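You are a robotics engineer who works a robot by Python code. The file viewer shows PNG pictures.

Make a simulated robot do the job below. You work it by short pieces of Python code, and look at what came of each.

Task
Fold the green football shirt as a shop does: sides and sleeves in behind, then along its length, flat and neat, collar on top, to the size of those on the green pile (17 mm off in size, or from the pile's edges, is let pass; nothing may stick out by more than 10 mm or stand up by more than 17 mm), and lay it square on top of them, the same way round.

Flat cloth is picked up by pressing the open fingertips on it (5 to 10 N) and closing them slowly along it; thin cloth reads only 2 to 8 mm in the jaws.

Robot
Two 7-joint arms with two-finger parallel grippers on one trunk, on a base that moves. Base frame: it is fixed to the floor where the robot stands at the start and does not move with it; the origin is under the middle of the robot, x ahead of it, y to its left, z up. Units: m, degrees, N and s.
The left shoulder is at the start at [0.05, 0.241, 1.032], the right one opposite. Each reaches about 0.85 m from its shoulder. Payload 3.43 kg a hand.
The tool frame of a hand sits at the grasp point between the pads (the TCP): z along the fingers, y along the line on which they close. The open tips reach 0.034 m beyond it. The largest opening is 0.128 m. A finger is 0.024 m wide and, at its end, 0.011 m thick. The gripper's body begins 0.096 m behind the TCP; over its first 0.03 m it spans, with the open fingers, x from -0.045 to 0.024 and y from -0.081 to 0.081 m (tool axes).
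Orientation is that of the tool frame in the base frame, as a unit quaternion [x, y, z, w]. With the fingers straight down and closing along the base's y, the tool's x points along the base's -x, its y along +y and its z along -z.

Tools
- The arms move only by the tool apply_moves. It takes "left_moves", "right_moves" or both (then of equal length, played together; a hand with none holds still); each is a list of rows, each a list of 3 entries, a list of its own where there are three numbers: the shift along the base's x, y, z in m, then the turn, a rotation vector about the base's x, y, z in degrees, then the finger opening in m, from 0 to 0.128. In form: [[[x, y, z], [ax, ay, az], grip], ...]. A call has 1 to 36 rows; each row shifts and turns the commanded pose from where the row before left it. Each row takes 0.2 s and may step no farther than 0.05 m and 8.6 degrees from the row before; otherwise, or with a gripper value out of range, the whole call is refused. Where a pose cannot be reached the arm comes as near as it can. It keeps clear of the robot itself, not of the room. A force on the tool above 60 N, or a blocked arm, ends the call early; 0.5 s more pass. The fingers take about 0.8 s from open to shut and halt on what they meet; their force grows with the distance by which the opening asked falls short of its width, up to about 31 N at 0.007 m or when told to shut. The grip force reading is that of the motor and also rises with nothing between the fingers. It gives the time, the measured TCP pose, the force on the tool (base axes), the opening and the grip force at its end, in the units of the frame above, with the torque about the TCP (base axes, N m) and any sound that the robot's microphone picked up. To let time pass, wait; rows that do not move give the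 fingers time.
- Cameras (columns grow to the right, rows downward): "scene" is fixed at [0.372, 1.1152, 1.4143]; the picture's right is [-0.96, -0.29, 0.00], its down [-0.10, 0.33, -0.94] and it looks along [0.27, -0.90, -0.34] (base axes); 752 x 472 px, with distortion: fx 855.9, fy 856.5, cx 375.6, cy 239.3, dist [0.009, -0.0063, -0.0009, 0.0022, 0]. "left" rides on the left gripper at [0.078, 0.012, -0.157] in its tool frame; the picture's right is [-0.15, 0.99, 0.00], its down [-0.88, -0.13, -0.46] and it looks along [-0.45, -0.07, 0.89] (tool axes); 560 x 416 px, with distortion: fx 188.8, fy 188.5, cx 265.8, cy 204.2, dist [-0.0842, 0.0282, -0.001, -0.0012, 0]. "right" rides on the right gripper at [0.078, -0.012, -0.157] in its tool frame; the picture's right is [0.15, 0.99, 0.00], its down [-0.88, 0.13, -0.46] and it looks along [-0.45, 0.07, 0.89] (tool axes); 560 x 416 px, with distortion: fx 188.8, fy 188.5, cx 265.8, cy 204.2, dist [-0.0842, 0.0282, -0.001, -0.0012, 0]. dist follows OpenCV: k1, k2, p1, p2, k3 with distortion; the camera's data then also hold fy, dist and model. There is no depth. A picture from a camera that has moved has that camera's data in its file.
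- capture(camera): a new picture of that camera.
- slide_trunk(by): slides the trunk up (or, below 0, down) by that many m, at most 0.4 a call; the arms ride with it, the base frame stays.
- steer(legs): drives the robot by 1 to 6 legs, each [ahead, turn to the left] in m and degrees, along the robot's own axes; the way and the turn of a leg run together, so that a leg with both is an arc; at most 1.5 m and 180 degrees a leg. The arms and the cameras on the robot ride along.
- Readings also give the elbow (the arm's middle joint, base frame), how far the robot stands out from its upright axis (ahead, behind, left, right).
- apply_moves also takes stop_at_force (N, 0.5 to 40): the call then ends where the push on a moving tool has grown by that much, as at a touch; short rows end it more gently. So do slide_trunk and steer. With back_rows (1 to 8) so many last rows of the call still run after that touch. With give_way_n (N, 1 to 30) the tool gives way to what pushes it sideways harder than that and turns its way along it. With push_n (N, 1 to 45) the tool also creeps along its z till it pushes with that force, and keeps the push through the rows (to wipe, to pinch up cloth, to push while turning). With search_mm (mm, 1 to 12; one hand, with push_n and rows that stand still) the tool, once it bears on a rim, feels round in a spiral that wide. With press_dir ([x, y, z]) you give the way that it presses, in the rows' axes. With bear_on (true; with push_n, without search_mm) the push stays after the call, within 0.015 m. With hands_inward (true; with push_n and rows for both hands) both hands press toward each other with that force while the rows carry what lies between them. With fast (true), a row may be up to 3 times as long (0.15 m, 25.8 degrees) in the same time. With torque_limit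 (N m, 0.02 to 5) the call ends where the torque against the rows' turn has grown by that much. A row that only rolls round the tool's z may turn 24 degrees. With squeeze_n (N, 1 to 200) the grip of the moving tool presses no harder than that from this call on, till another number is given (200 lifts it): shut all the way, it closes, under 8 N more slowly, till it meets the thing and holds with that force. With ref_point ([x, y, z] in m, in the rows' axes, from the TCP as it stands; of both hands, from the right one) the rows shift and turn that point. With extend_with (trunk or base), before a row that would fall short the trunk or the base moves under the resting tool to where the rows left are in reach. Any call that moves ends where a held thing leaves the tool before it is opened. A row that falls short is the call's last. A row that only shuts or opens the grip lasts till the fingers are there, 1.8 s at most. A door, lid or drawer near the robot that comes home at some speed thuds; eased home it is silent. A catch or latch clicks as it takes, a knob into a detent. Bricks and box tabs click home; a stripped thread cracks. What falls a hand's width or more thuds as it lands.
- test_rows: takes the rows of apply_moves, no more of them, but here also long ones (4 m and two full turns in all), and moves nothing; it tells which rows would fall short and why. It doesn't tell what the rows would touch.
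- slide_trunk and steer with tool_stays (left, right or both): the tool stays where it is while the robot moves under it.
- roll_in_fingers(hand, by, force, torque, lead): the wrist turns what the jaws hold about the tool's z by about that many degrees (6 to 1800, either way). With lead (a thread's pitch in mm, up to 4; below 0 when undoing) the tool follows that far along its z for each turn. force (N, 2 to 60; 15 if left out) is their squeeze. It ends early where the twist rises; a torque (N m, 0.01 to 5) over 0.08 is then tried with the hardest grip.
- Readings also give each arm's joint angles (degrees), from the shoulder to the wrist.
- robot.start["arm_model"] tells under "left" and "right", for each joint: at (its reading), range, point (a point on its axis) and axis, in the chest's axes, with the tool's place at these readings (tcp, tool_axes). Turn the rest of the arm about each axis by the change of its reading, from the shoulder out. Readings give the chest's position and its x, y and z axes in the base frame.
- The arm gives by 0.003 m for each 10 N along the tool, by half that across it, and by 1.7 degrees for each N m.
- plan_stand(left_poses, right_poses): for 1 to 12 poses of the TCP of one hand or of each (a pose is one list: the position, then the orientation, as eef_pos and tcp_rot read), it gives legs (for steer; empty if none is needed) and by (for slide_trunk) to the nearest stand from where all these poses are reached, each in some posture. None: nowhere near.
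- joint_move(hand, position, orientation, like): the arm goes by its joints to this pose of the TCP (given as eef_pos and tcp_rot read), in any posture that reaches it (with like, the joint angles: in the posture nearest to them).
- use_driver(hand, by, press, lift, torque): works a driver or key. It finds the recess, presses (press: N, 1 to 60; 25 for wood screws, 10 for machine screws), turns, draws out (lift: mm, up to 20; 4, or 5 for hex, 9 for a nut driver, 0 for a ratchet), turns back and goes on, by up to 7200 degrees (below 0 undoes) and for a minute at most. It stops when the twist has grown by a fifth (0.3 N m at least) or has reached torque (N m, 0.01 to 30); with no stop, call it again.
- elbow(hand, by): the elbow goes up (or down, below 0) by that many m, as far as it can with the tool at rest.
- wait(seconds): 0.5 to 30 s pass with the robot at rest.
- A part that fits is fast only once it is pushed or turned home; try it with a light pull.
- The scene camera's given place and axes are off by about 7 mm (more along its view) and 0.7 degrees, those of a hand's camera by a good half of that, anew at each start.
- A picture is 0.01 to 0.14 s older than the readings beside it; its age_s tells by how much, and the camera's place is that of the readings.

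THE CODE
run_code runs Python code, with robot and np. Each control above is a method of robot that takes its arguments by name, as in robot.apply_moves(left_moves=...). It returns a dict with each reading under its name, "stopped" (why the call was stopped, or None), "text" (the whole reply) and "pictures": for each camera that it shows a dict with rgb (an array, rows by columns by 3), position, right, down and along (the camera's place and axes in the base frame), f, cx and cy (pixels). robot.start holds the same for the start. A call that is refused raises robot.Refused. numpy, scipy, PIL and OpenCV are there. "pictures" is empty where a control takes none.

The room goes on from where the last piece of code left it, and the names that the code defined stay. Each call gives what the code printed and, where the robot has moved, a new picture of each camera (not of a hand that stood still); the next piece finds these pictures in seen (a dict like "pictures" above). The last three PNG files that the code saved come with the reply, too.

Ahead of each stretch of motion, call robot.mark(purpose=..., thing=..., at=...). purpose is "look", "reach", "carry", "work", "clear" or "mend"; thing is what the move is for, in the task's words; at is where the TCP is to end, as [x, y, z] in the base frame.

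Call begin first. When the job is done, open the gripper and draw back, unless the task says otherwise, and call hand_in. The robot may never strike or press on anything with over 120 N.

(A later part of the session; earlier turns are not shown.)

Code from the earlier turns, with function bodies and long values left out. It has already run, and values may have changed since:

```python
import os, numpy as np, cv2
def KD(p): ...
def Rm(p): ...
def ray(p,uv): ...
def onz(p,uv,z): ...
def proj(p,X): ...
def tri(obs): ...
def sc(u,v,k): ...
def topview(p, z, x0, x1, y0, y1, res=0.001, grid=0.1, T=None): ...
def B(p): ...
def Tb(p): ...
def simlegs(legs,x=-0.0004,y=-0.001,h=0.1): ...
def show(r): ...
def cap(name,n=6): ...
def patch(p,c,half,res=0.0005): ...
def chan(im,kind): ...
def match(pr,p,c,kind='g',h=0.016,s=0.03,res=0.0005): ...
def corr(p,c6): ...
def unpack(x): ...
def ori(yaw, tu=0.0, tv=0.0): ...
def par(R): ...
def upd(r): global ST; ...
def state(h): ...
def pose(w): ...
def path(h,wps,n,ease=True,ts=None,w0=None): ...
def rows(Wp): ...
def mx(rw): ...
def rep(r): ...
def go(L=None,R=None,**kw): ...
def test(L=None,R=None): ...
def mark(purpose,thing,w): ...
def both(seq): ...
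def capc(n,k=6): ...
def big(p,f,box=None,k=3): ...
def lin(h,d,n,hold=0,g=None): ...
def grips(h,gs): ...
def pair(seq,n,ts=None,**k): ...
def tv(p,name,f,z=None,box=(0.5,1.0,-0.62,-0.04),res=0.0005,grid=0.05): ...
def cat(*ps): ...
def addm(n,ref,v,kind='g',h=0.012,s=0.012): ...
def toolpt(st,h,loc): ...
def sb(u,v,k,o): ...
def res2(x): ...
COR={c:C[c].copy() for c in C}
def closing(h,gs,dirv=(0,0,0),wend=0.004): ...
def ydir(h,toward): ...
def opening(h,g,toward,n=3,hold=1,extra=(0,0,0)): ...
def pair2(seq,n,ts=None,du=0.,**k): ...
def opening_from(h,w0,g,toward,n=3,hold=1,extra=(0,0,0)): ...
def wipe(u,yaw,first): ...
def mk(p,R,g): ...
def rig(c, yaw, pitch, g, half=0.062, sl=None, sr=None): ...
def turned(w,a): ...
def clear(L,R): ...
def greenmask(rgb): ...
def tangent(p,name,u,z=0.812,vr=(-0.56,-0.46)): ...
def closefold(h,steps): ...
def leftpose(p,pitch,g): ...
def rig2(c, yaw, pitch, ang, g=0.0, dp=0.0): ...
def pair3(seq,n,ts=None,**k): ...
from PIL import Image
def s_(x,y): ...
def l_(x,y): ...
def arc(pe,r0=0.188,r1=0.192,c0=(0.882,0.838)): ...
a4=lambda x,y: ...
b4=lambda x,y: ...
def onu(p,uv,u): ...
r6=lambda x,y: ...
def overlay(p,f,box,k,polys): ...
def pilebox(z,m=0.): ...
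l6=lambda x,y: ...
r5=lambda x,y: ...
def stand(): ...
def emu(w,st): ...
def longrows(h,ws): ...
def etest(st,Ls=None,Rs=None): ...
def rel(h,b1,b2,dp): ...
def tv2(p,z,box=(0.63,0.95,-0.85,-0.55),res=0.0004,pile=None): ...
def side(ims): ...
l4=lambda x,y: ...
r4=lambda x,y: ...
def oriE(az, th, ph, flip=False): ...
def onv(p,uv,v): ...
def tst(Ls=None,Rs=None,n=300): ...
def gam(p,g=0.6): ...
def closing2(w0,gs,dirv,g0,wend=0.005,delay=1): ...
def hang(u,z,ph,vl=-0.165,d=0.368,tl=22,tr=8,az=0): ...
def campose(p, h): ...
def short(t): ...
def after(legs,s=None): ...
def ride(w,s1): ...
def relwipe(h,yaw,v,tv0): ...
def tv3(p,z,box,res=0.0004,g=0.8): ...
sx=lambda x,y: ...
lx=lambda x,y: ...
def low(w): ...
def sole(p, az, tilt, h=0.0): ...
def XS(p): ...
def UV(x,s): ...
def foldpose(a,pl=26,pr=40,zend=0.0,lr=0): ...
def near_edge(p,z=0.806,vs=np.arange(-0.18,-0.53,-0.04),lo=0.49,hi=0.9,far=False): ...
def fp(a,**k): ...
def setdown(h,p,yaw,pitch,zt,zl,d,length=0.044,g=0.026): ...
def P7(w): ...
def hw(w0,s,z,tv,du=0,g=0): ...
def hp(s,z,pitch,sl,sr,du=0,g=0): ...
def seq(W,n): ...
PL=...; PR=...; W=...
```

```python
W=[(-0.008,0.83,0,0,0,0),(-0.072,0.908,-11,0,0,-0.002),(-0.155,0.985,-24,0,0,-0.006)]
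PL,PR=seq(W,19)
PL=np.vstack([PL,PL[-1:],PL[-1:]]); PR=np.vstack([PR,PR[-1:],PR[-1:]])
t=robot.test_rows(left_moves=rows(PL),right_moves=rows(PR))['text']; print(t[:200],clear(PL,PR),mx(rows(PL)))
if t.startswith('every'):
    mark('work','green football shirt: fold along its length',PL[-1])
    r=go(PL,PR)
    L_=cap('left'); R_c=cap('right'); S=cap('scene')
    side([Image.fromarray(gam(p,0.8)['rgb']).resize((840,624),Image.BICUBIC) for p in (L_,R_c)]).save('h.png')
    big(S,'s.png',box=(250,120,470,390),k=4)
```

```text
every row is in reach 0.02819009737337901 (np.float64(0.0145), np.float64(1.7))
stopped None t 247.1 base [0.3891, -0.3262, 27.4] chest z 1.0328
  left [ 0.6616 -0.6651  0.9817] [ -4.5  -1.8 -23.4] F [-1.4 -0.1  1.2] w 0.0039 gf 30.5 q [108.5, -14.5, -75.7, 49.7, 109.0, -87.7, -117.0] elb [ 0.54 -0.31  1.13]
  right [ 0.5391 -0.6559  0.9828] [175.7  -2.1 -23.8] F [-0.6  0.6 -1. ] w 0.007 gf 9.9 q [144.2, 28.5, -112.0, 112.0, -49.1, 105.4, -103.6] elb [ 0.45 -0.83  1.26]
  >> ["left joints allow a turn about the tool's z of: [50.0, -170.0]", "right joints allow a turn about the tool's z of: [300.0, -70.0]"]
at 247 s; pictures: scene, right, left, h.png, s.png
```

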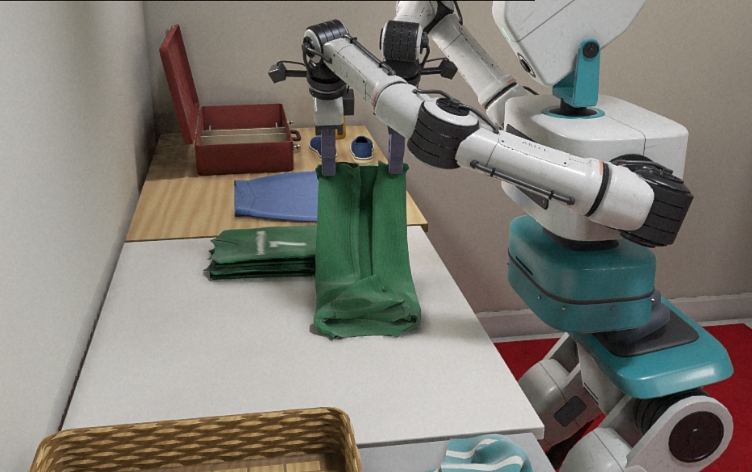

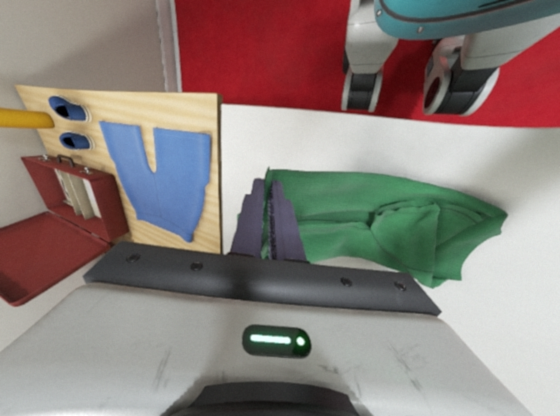

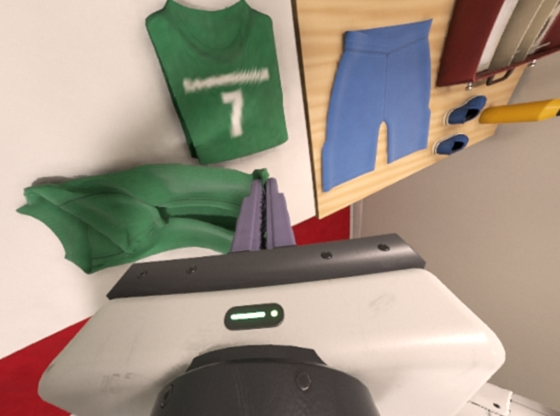

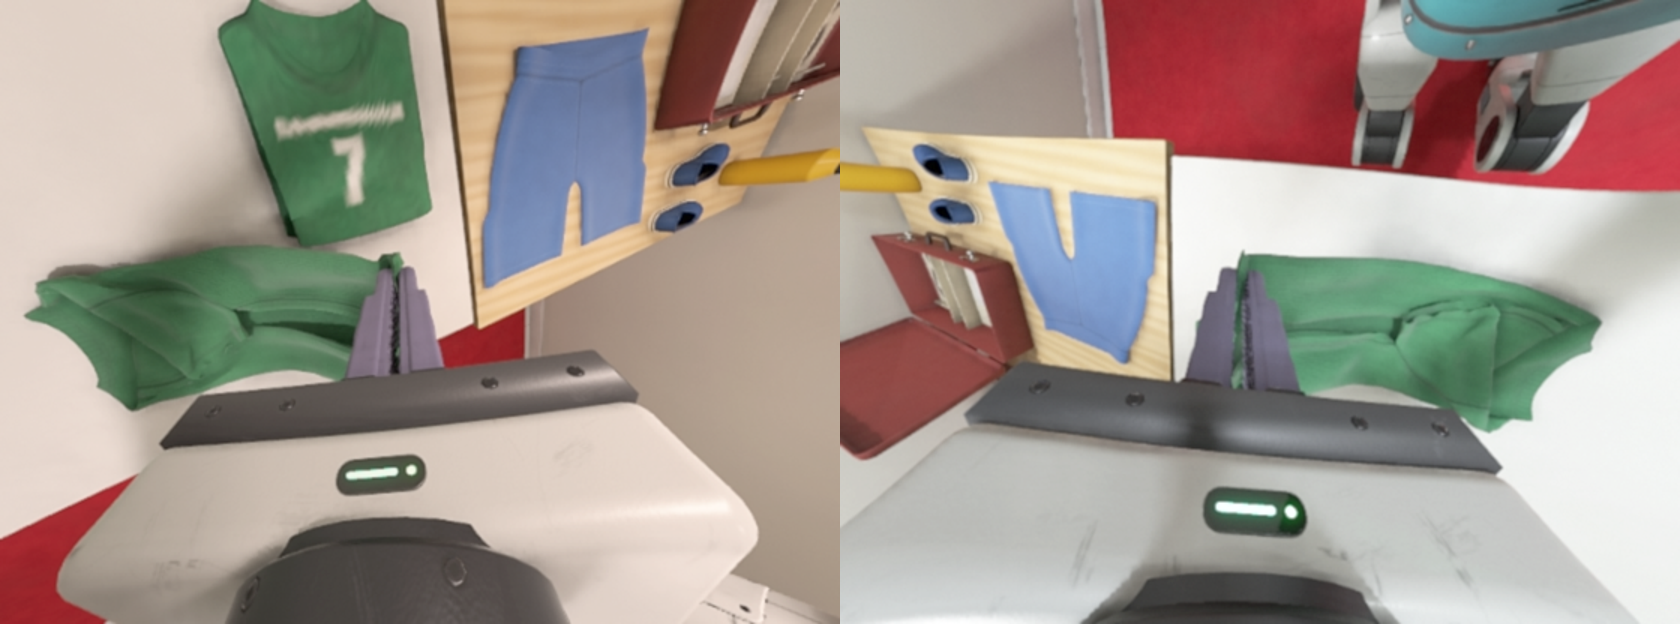

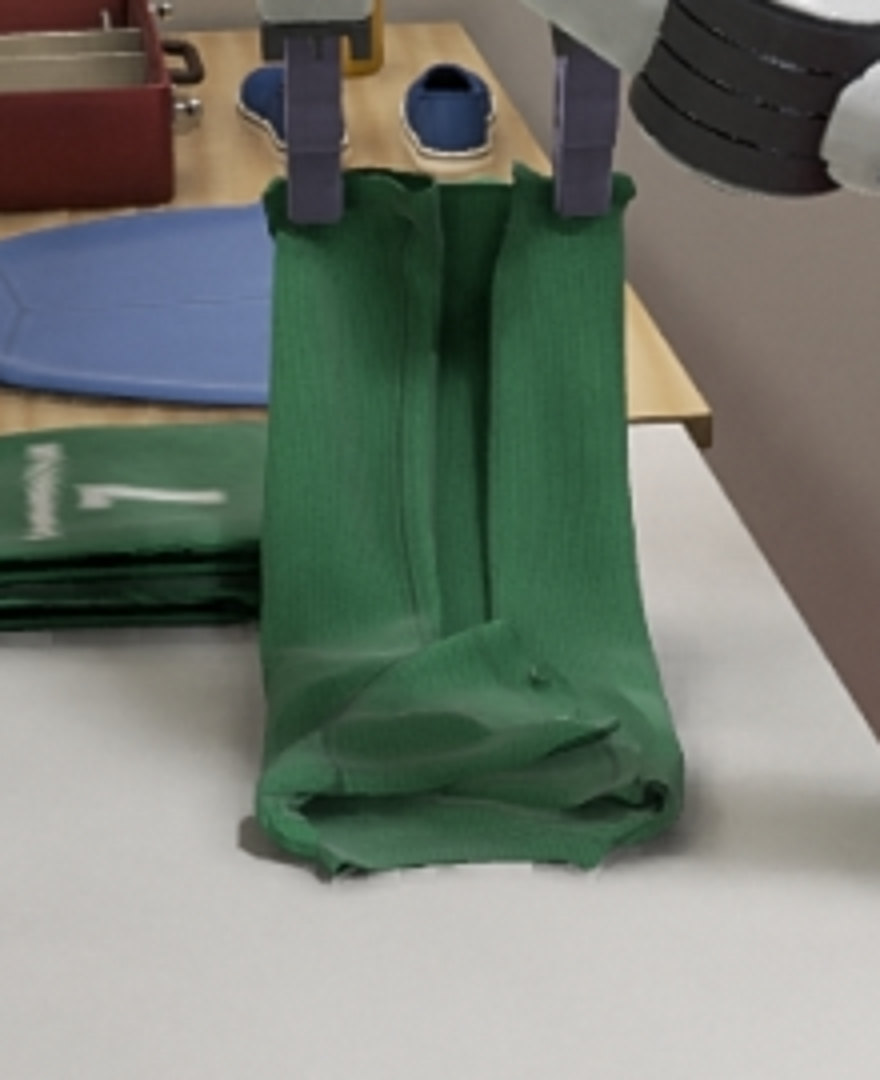

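```python
Lc,Rc,Sc=corr(L_,COR['left']),corr(R_c,COR['right']),corr(S,COR['scene'])
for nm,obs in [('far neck',[(Lc,(24/1.5,316/1.5)),(Rc,(691/1.5,419/1.5)),(Sc,(250+330/4,120+878/4))]),('near neck',[(Lc,(100/1.5,383/1.5)),(Rc,(752/1.5,348/1.5)),(Sc,(250+597/4,120+872/4))]),('far sh',[(Lc,(38/1.5,283/1.5)),(Rc,(650/1.5,430/1.5))]),('near sh',[(Lc,(133/1.5,408/1.5)),(Rc,(760/1.5,320/1.5))])]:
    X,e=tri(obs); print(nm,np.round(Tb(X),4),e)
box=(0.50,0.76,-0.60,-0.30)
side([tv3(Lc,0.808,box,res=0.0005),tv3(Rc,0.808,box,res=0.0005),tv3(Sc,0.808,box,res=0.0005)]).save('t.png')
```

```text
far neck [ 0.6942 -0.3399  0.8031] [array([-1.6, -1.1]), array([-0.2, -0.4]), array([ 1. , -0.4])]
near neck [ 0.5933 -0.335   0.798 ] [array([-1.1,  1.9]), array([-2.5, -0.8]), array([-1.1,  0.5])]
far sh [ 0.7188 -0.3754  0.8155] [array([-0.8,  0.2]), array([-0.4, -0.3])]
near sh [ 0.558  -0.3554  0.8167] [array([-1.1,  0.7]), array([-1.9, -0.6])]
at 247 s; pictures: t.png
```

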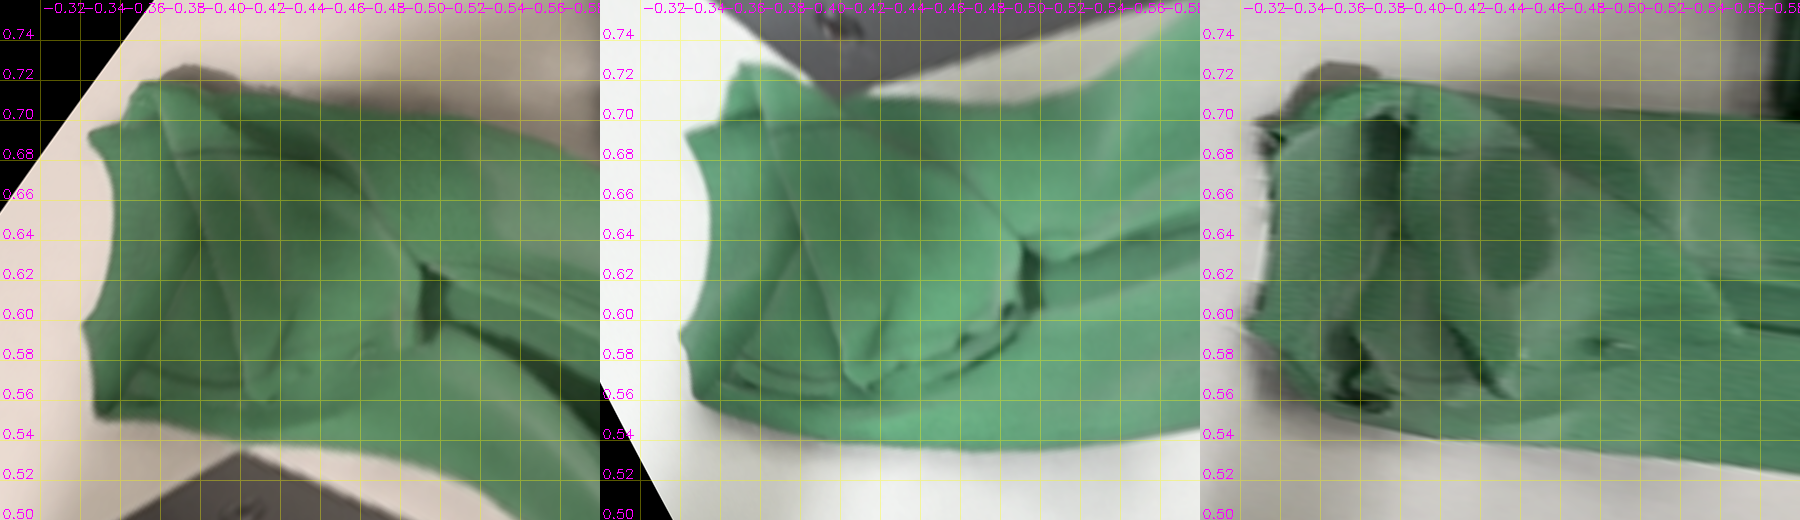

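```python
yw=-5.0
def sv(v): return (v+0.5069)/0.997
for pe in (-28,-24,-20,-16):
    W=[(sv(-0.60),0.984,-22,0,0,-0.004),(sv(-0.535),0.981,-20,0,0,-0.001),(sv(-0.463),0.954,pe*.5-10,0,0,0.001),(sv(-0.404),0.892,pe,0,0,0.004),(sv(-0.385),0.846,pe,0,0,0.005)]
    PL,PR=seq(W,24)
    W2=W+[(sv(-0.379),0.825,pe,0,0,0.005),(sv(-0.345),0.826,-8,0,0,0.005)]
    PL2,PR2=seq(W2,32)
    t=robot.test_rows(left_moves=rows(PL2),right_moves=rows(PR2))['text']; print(pe,t[:200],clear(PL,PR),mx(rows(PL)))
    if t.startswith('every'): break
if t.startswith('every'):
    PL=np.vstack([PL,PL[-1:]]); PR=np.vstack([PR,PR[-1:]])
    mark('work','green football shirt: fold along its length',PL[-1])
    r=go(PL,PR)
    L_=cap('left'); R_c=cap('right'); S=cap('scene')
    side([Image.fromarray(gam(p,0.8)['rgb']).resize((840,624),Image.BICUBIC) for p in (L_,R_c)]).save('h.png')
    big(S,'s.png',box=(280,220,460,370),k=6)
```

```text
-28 right hand would fall short: row 20, 22, 23, 24, 25, 26, 27 (row 20: the arm would meet the robot's body; short by 0.015 m and 1.0 degrees; the last pose is in reach with the trunk moved by 0.05 m; wi 0.02777809001289308 (np.float64(0.0167), np.float64(1.06))
-24 right hand would fall short: row 21, 24, 25, 26, 27, 28 (row 21: the arm would meet the robot's body; short by 0.005 m and 0.0 degrees; the last pose is in reach with the trunk moved by 0.05 m; with e 0.02777809001289308 (np.float64(0.0166), np.float64(0.63))
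-20 right hand would fall short: row 27 (row 27: the arm would meet the robot's body; short by 0.008 m and 0.0 degrees; the last pose is in reach with the trunk moved by 0.05 m; with extend_with the robot 0.02777809001289308 (np.float64(0.0166), np.float64(0.62))
-16 every row is in reach 0.02777809001289308 (np.float64(0.0162), np.float64(0.5))
stopped None t 252.2 base [0.3891, -0.3263, 27.4] chest z 1.0323
  left [ 0.6939 -0.3901  0.8456] [ -4.9  -1.5 -16.3] F [-1.8  0.9  0.2] w 0.0039 gf 31.0 q [93.0, 29.7, -81.2, 89.3, 102.3, -87.2, -126.1] elb [ 0.53 -0.07  1.05]
  right [ 0.572  -0.3799  0.8458] [175.   -1.4 -16.3] F [-1.7 -1.4  0.3] w 0.007 gf 10.2 q [118.9, -15.2, -107.6, 75.0, -55.9, 91.7, -91.8] elb [ 0.53 -0.59  1.17]
  >> ["left joints allow a turn about the tool's z of: [40.0, -170.0]", "right joints allow a turn about the tool's z of: [0.0, -80.0]"]
at 254 s; pictures: scene, right, left, h.png, s.png
```

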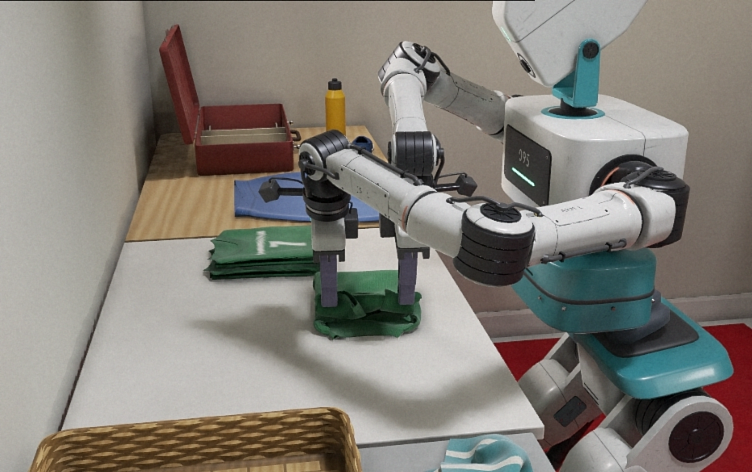

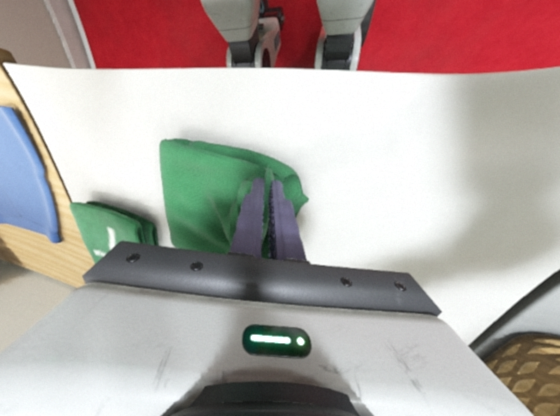

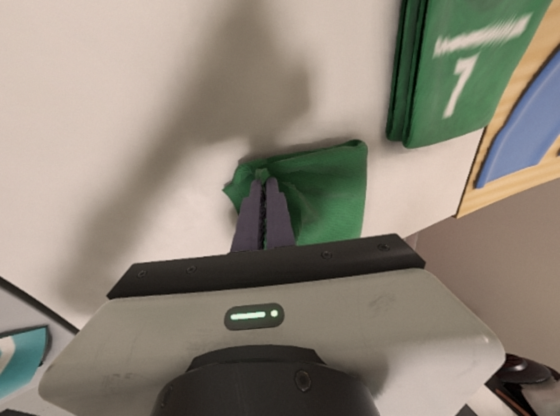

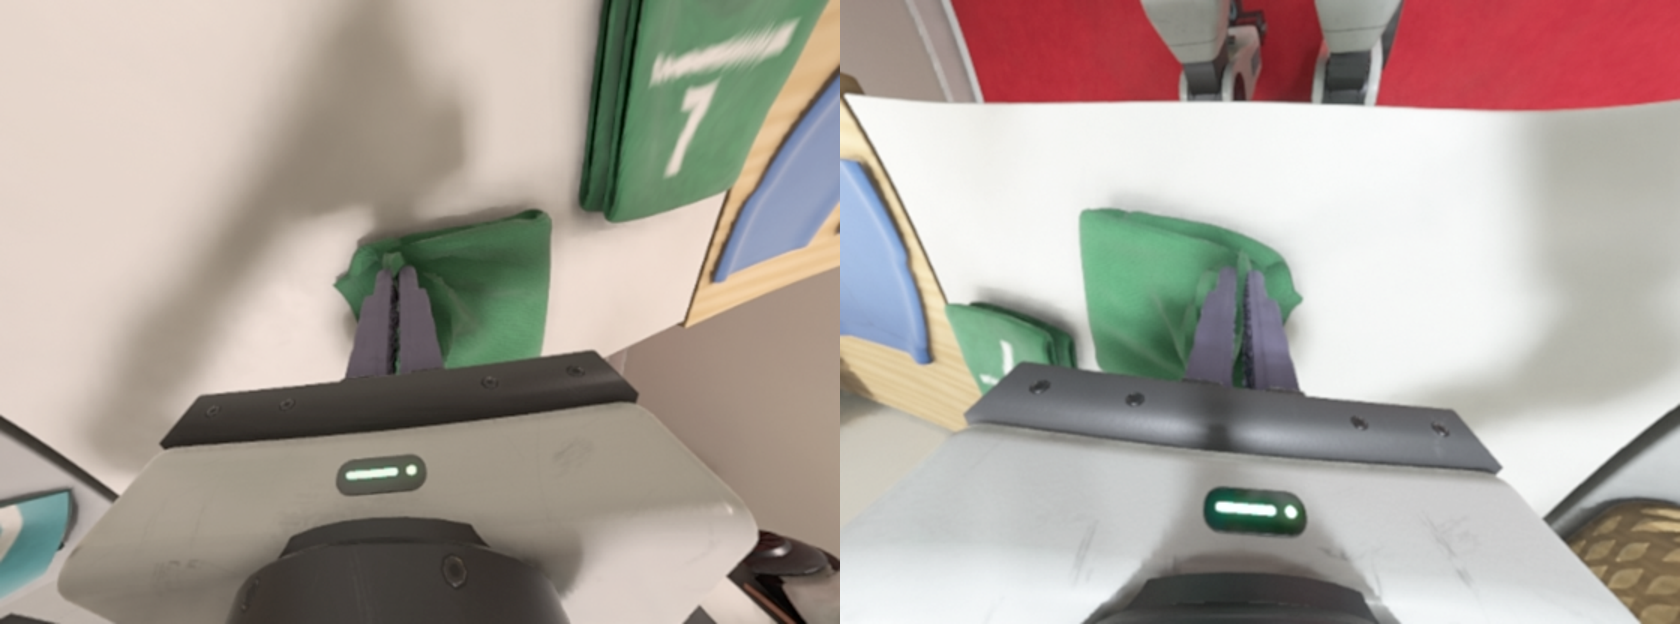

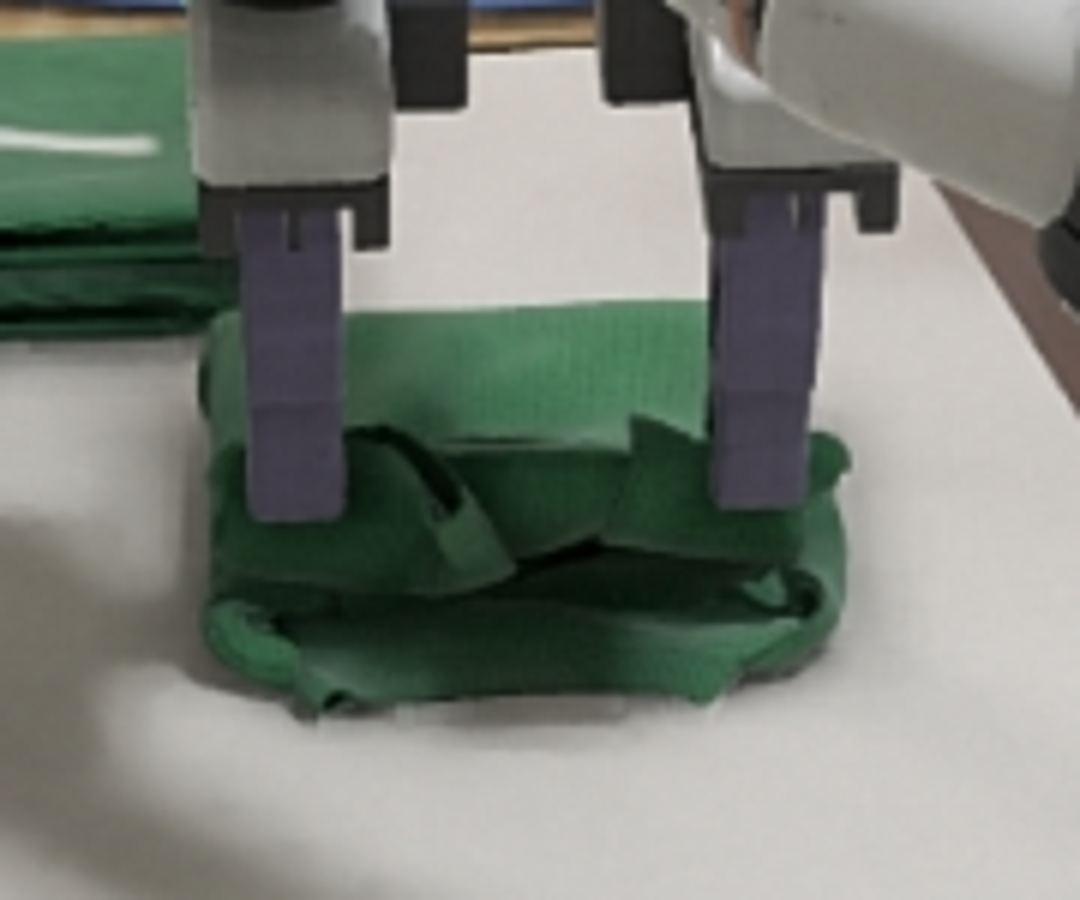

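```python
Lc,Rc,Sc=corr(L_,COR['left']),corr(R_c,COR['right']),corr(S,COR['scene'])
box=(0.50,0.76,-0.60,-0.30)
side([tv3(Lc,0.808,box,res=0.0004,g=0.6),tv3(Rc,0.808,box,res=0.0004,g=0.6)]).save('t.png')
side([Image.fromarray(gam(L_,0.55)['rgb'][120:260,210:390]).resize((900,700),Image.BICUBIC),Image.fromarray(gam(R_c,0.7)['rgb'][120:260,145:325]).resize((900,700),Image.BICUBIC)]).save('h.png')
```

```text
at 254 s; pictures: t.png, h.png
```

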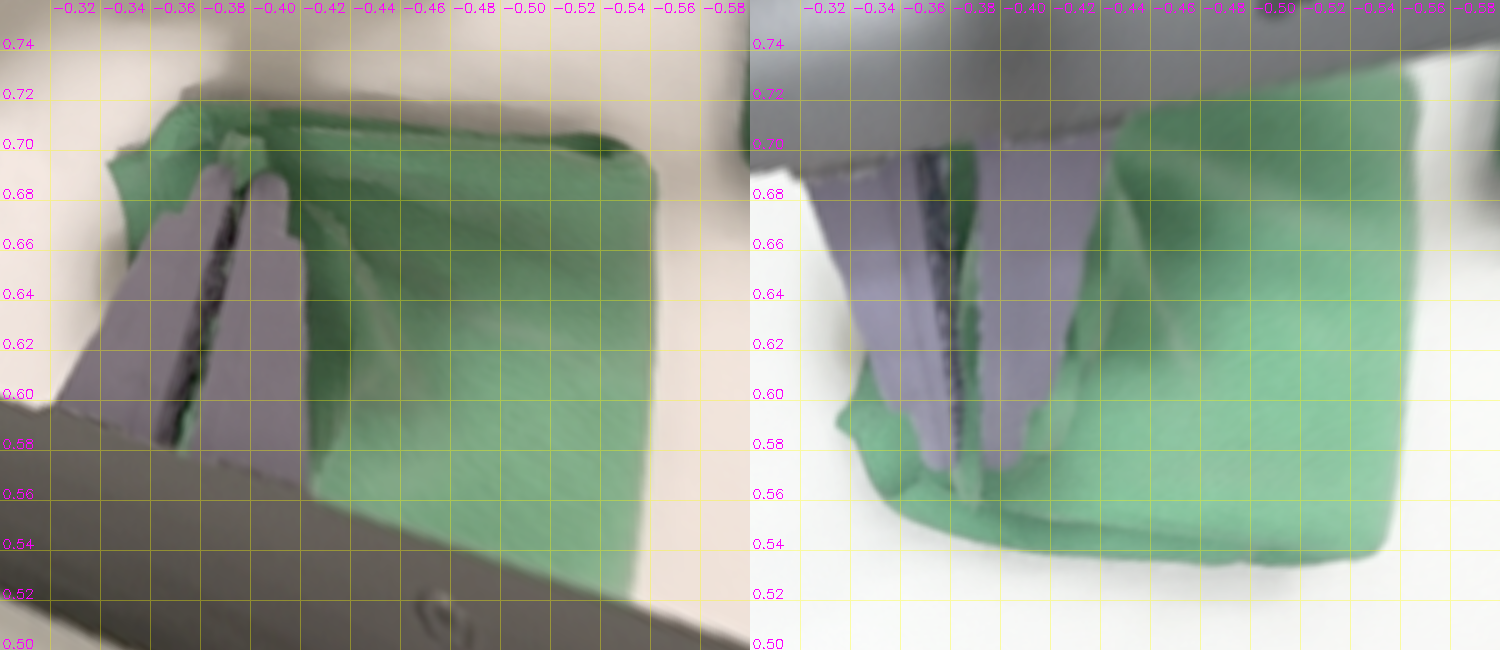

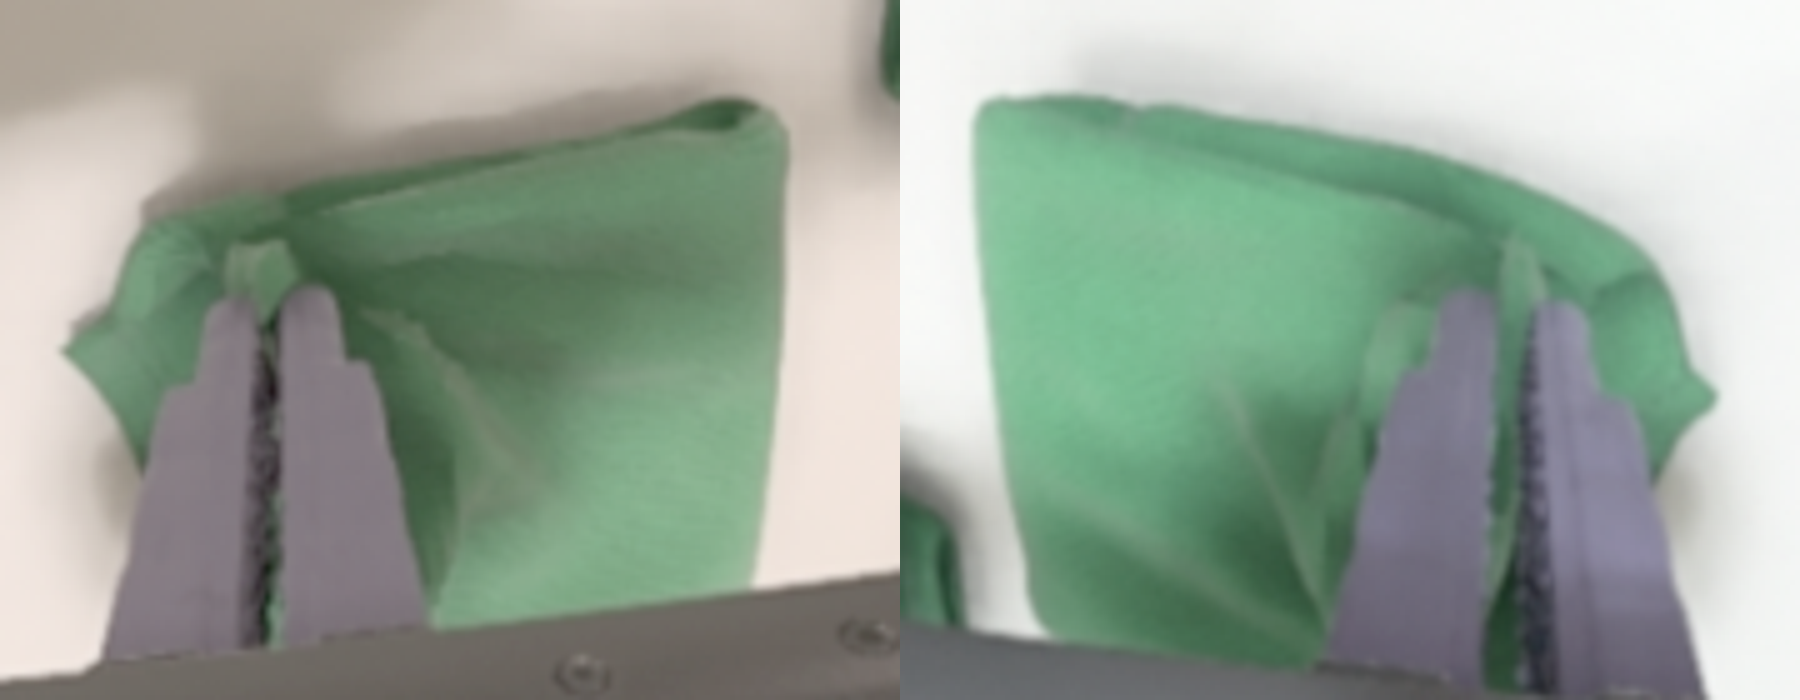

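```python
W=[(sv(-0.381),0.827,-16,0,0,0.002)]
PL,PR=seq(W,5)
A=hp(sv(-0.381+0.016),0.8275,-7,0,0,0.002,g=0.038)
PL=cat(PL,path('left',[A[0]],4,w0=PL[-1],ease=False)); PR=cat(PR,path('right',[A[1]],4,w0=PR[-1],ease=False))
# the jaws answer late: give their order early
for P in (PL,PR):
    P[5:,6]=[0,0.02,0.03,0.038,0.038]
PL=np.vstack([PL,PL[-1:],PL[-1:]]); PR=np.vstack([PR,PR[-1:],PR[-1:]])
t=robot.test_rows(left_moves=rows(PL),right_moves=rows(PR))['text']; print(t[:200])
if t.startswith('every'):
    mark('work','green football shirt: fold along its length',PL[-1])
    r=go(PL,PR)
    L_=cap('left'); R_c=cap('right'); S=cap('scene')
    side([Image.fromarray(gam(L_,0.55)['rgb'][120:260,210:390]).resize((900,700),Image.BICUBIC),Image.fromarray(gam(R_c,0.7)['rgb'][120:260,145:325]).resize((900,700),Image.BICUBIC)]).save('h.png')
    big(gam(S,0.7),'s.png',box=(280,220,460,370),k=6)
```

```text
every row is in reach
stopped None t 258.6 base [0.3891, -0.3262, 27.4] chest z 1.0322
  left [ 0.6923 -0.3703  0.8276] [-4.8 -0.6 -7.2] F [-1.5 -0.2  0.4] w 0.038 gf 0.1 q [94.4, 27.3, -84.7, 89.8, 97.9, -91.4, -123.5] elb [ 0.53 -0.09  1.06]
  right [ 0.5701 -0.36    0.8279] [175.   -0.3  -6.9] F [-1.2 -0.1  1.6] w 0.0382 gf 0.0 q [115.0, -9.8, -103.8, 82.5, -62.3, 83.7, -87.0] elb [ 0.54 -0.62  1.16]
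  >> ["left joints allow a turn about the tool's z of: [40.0, -170.0]", "right joints allow a turn about the tool's z of: [90.0, -90.0]"]
at 259 s; pictures: scene, right, left, h.png, s.png
```

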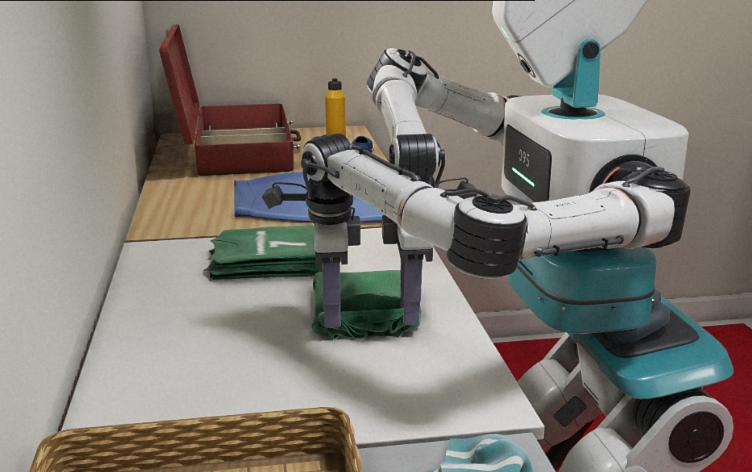

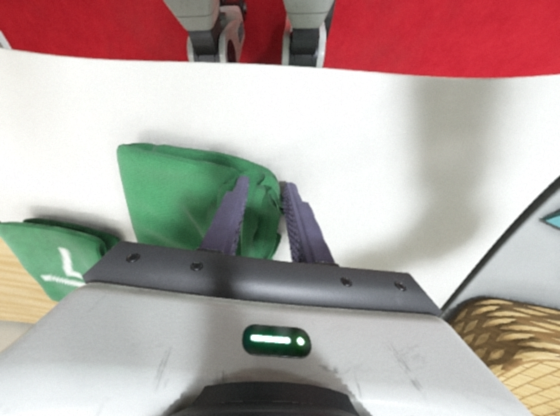

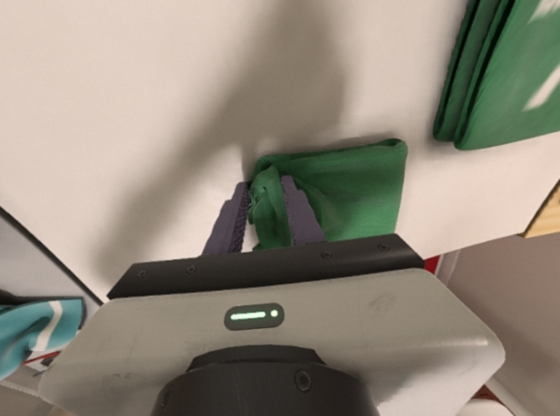

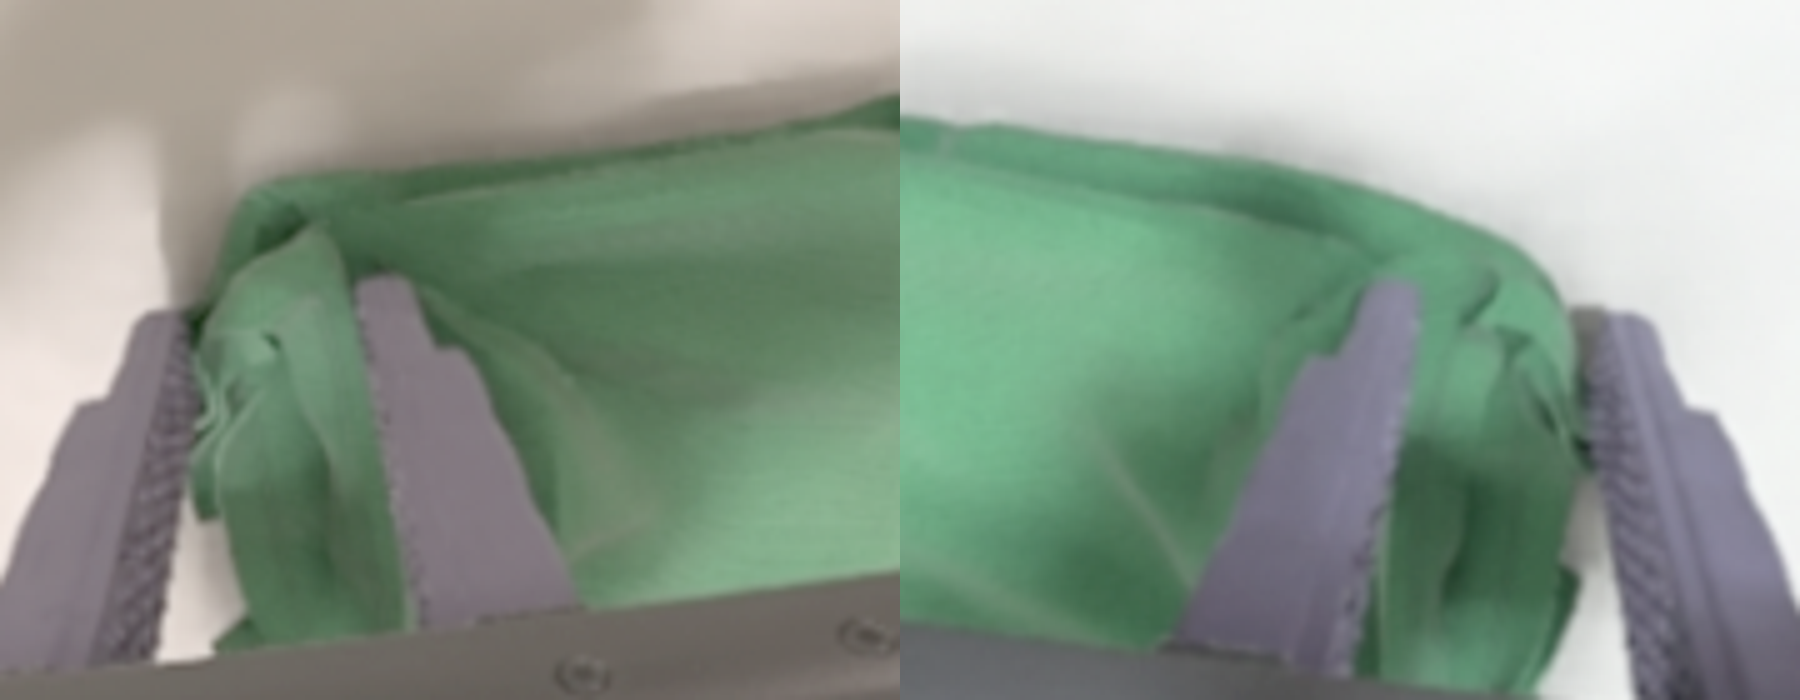

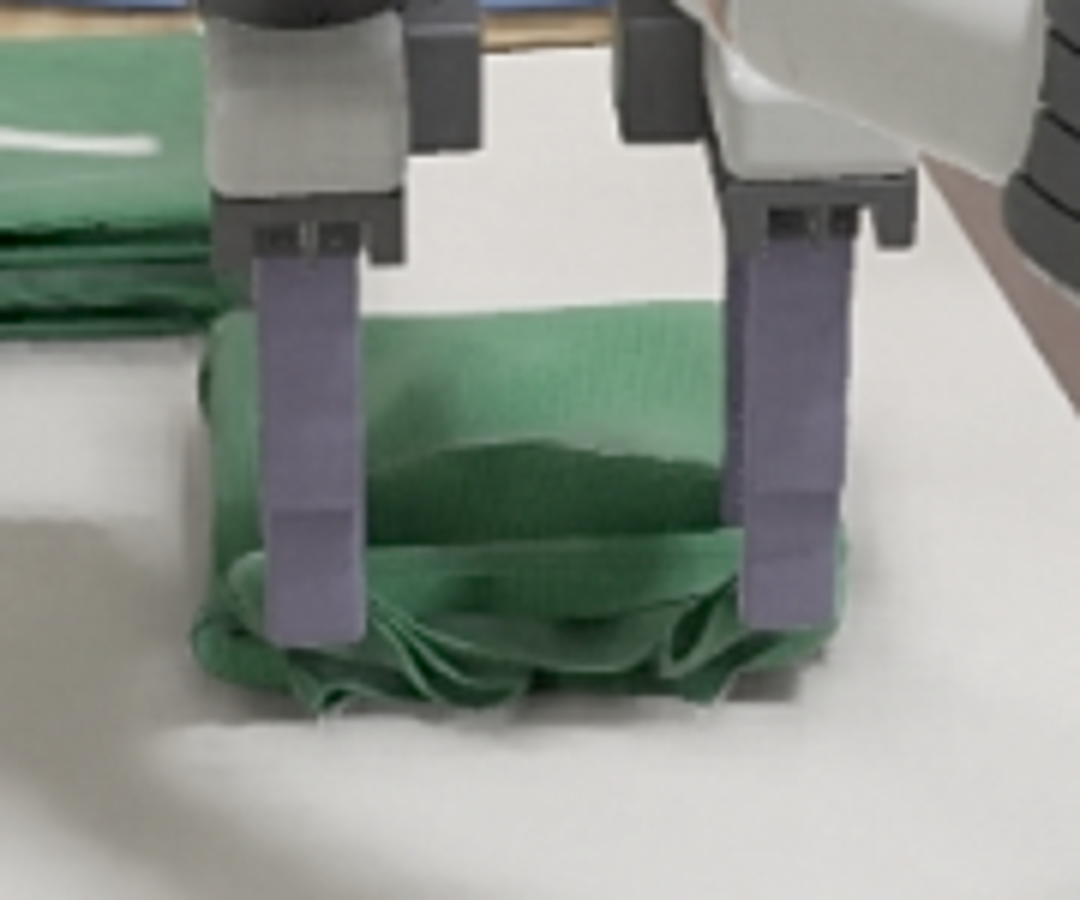

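```python
W=[(sv(-0.381+0.030),0.8275,-5,0,0,0.002,0.038),(sv(-0.381+0.042),0.833,-3,0,0,0.002,0.038),(sv(-0.381+0.034),0.862,0,0,0,0.002,0.05),(sv(-0.40),0.876,0,0,0,0.001,0.07),(sv(-0.462),0.868,0,0,0,0.0,0.08)]
A=[hp(*w) for w in W]
ts=[0.2,0.36,0.58,0.8,1]
PL=path('left',[a[0] for a in A],18,ts=ts); PR=path('right',[a[1] for a in A],18,ts=ts)
t=robot.test_rows(left_moves=rows(PL),right_moves=rows(PR))['text']; print(t[:200],clear(PL,PR))
if t.startswith('every'):
    mark('reach','folded green football shirt',PL[-1])
    r=go(PL,PR)
    L_=cap('left'); R_c=cap('right'); S=cap('scene')
    side([Image.fromarray(gam(L_,0.55)['rgb'][120:260,180:360]).resize((900,700),Image.BICUBIC),Image.fromarray(gam(R_c,0.7)['rgb'][120:260,175:355]).resize((900,700),Image.BICUBIC)]).save('h.png')
    big(gam(S,0.7),'s.png',box=(280,220,460,370),k=6)
    Lc,Rc,Sc=corr(L_,COR['left']),corr(R_c,COR['right']),corr(S,COR['scene'])
    box=(0.50,0.76,-0.60,-0.30)
    side([tv3(Lc,0.812,box,res=0.0004,g=0.6),tv3(Rc,0.812,box,res=0.0004,g=0.6)]).save('t.png')
```

```text
every row is in reach 0.028195949391402384
stopped None t 262.7 base [0.3891, -0.3262, 27.4] chest z 1.0313
  left [ 0.6822 -0.4679  0.8678] [-5.2  0.1  0.2] F [-1.2  0.5 -0.5] w 0.078 gf 0.1 q [101.6, 5.8, -86.2, 75.7, 99.9, -97.7, -116.2] elb [ 0.56 -0.2   1.1 ]
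  right [ 0.5616 -0.4564  0.8674] [175.   -0.1   0.1] F [ 0.8  0.3 -0.5] w 0.078 gf 0.0 q [119.5, 15.0, -100.1, 106.9, -63.0, 80.3, -86.0] elb [ 0.54 -0.75  1.18]
  >> ["left joints allow a turn about the tool's z of: [50.0, -170.0]", "right joints allow a turn about the tool's z of: [310.0, -90.0]"]
at 263 s; pictures: scene, right, left, h.png, s.png, t.png
```

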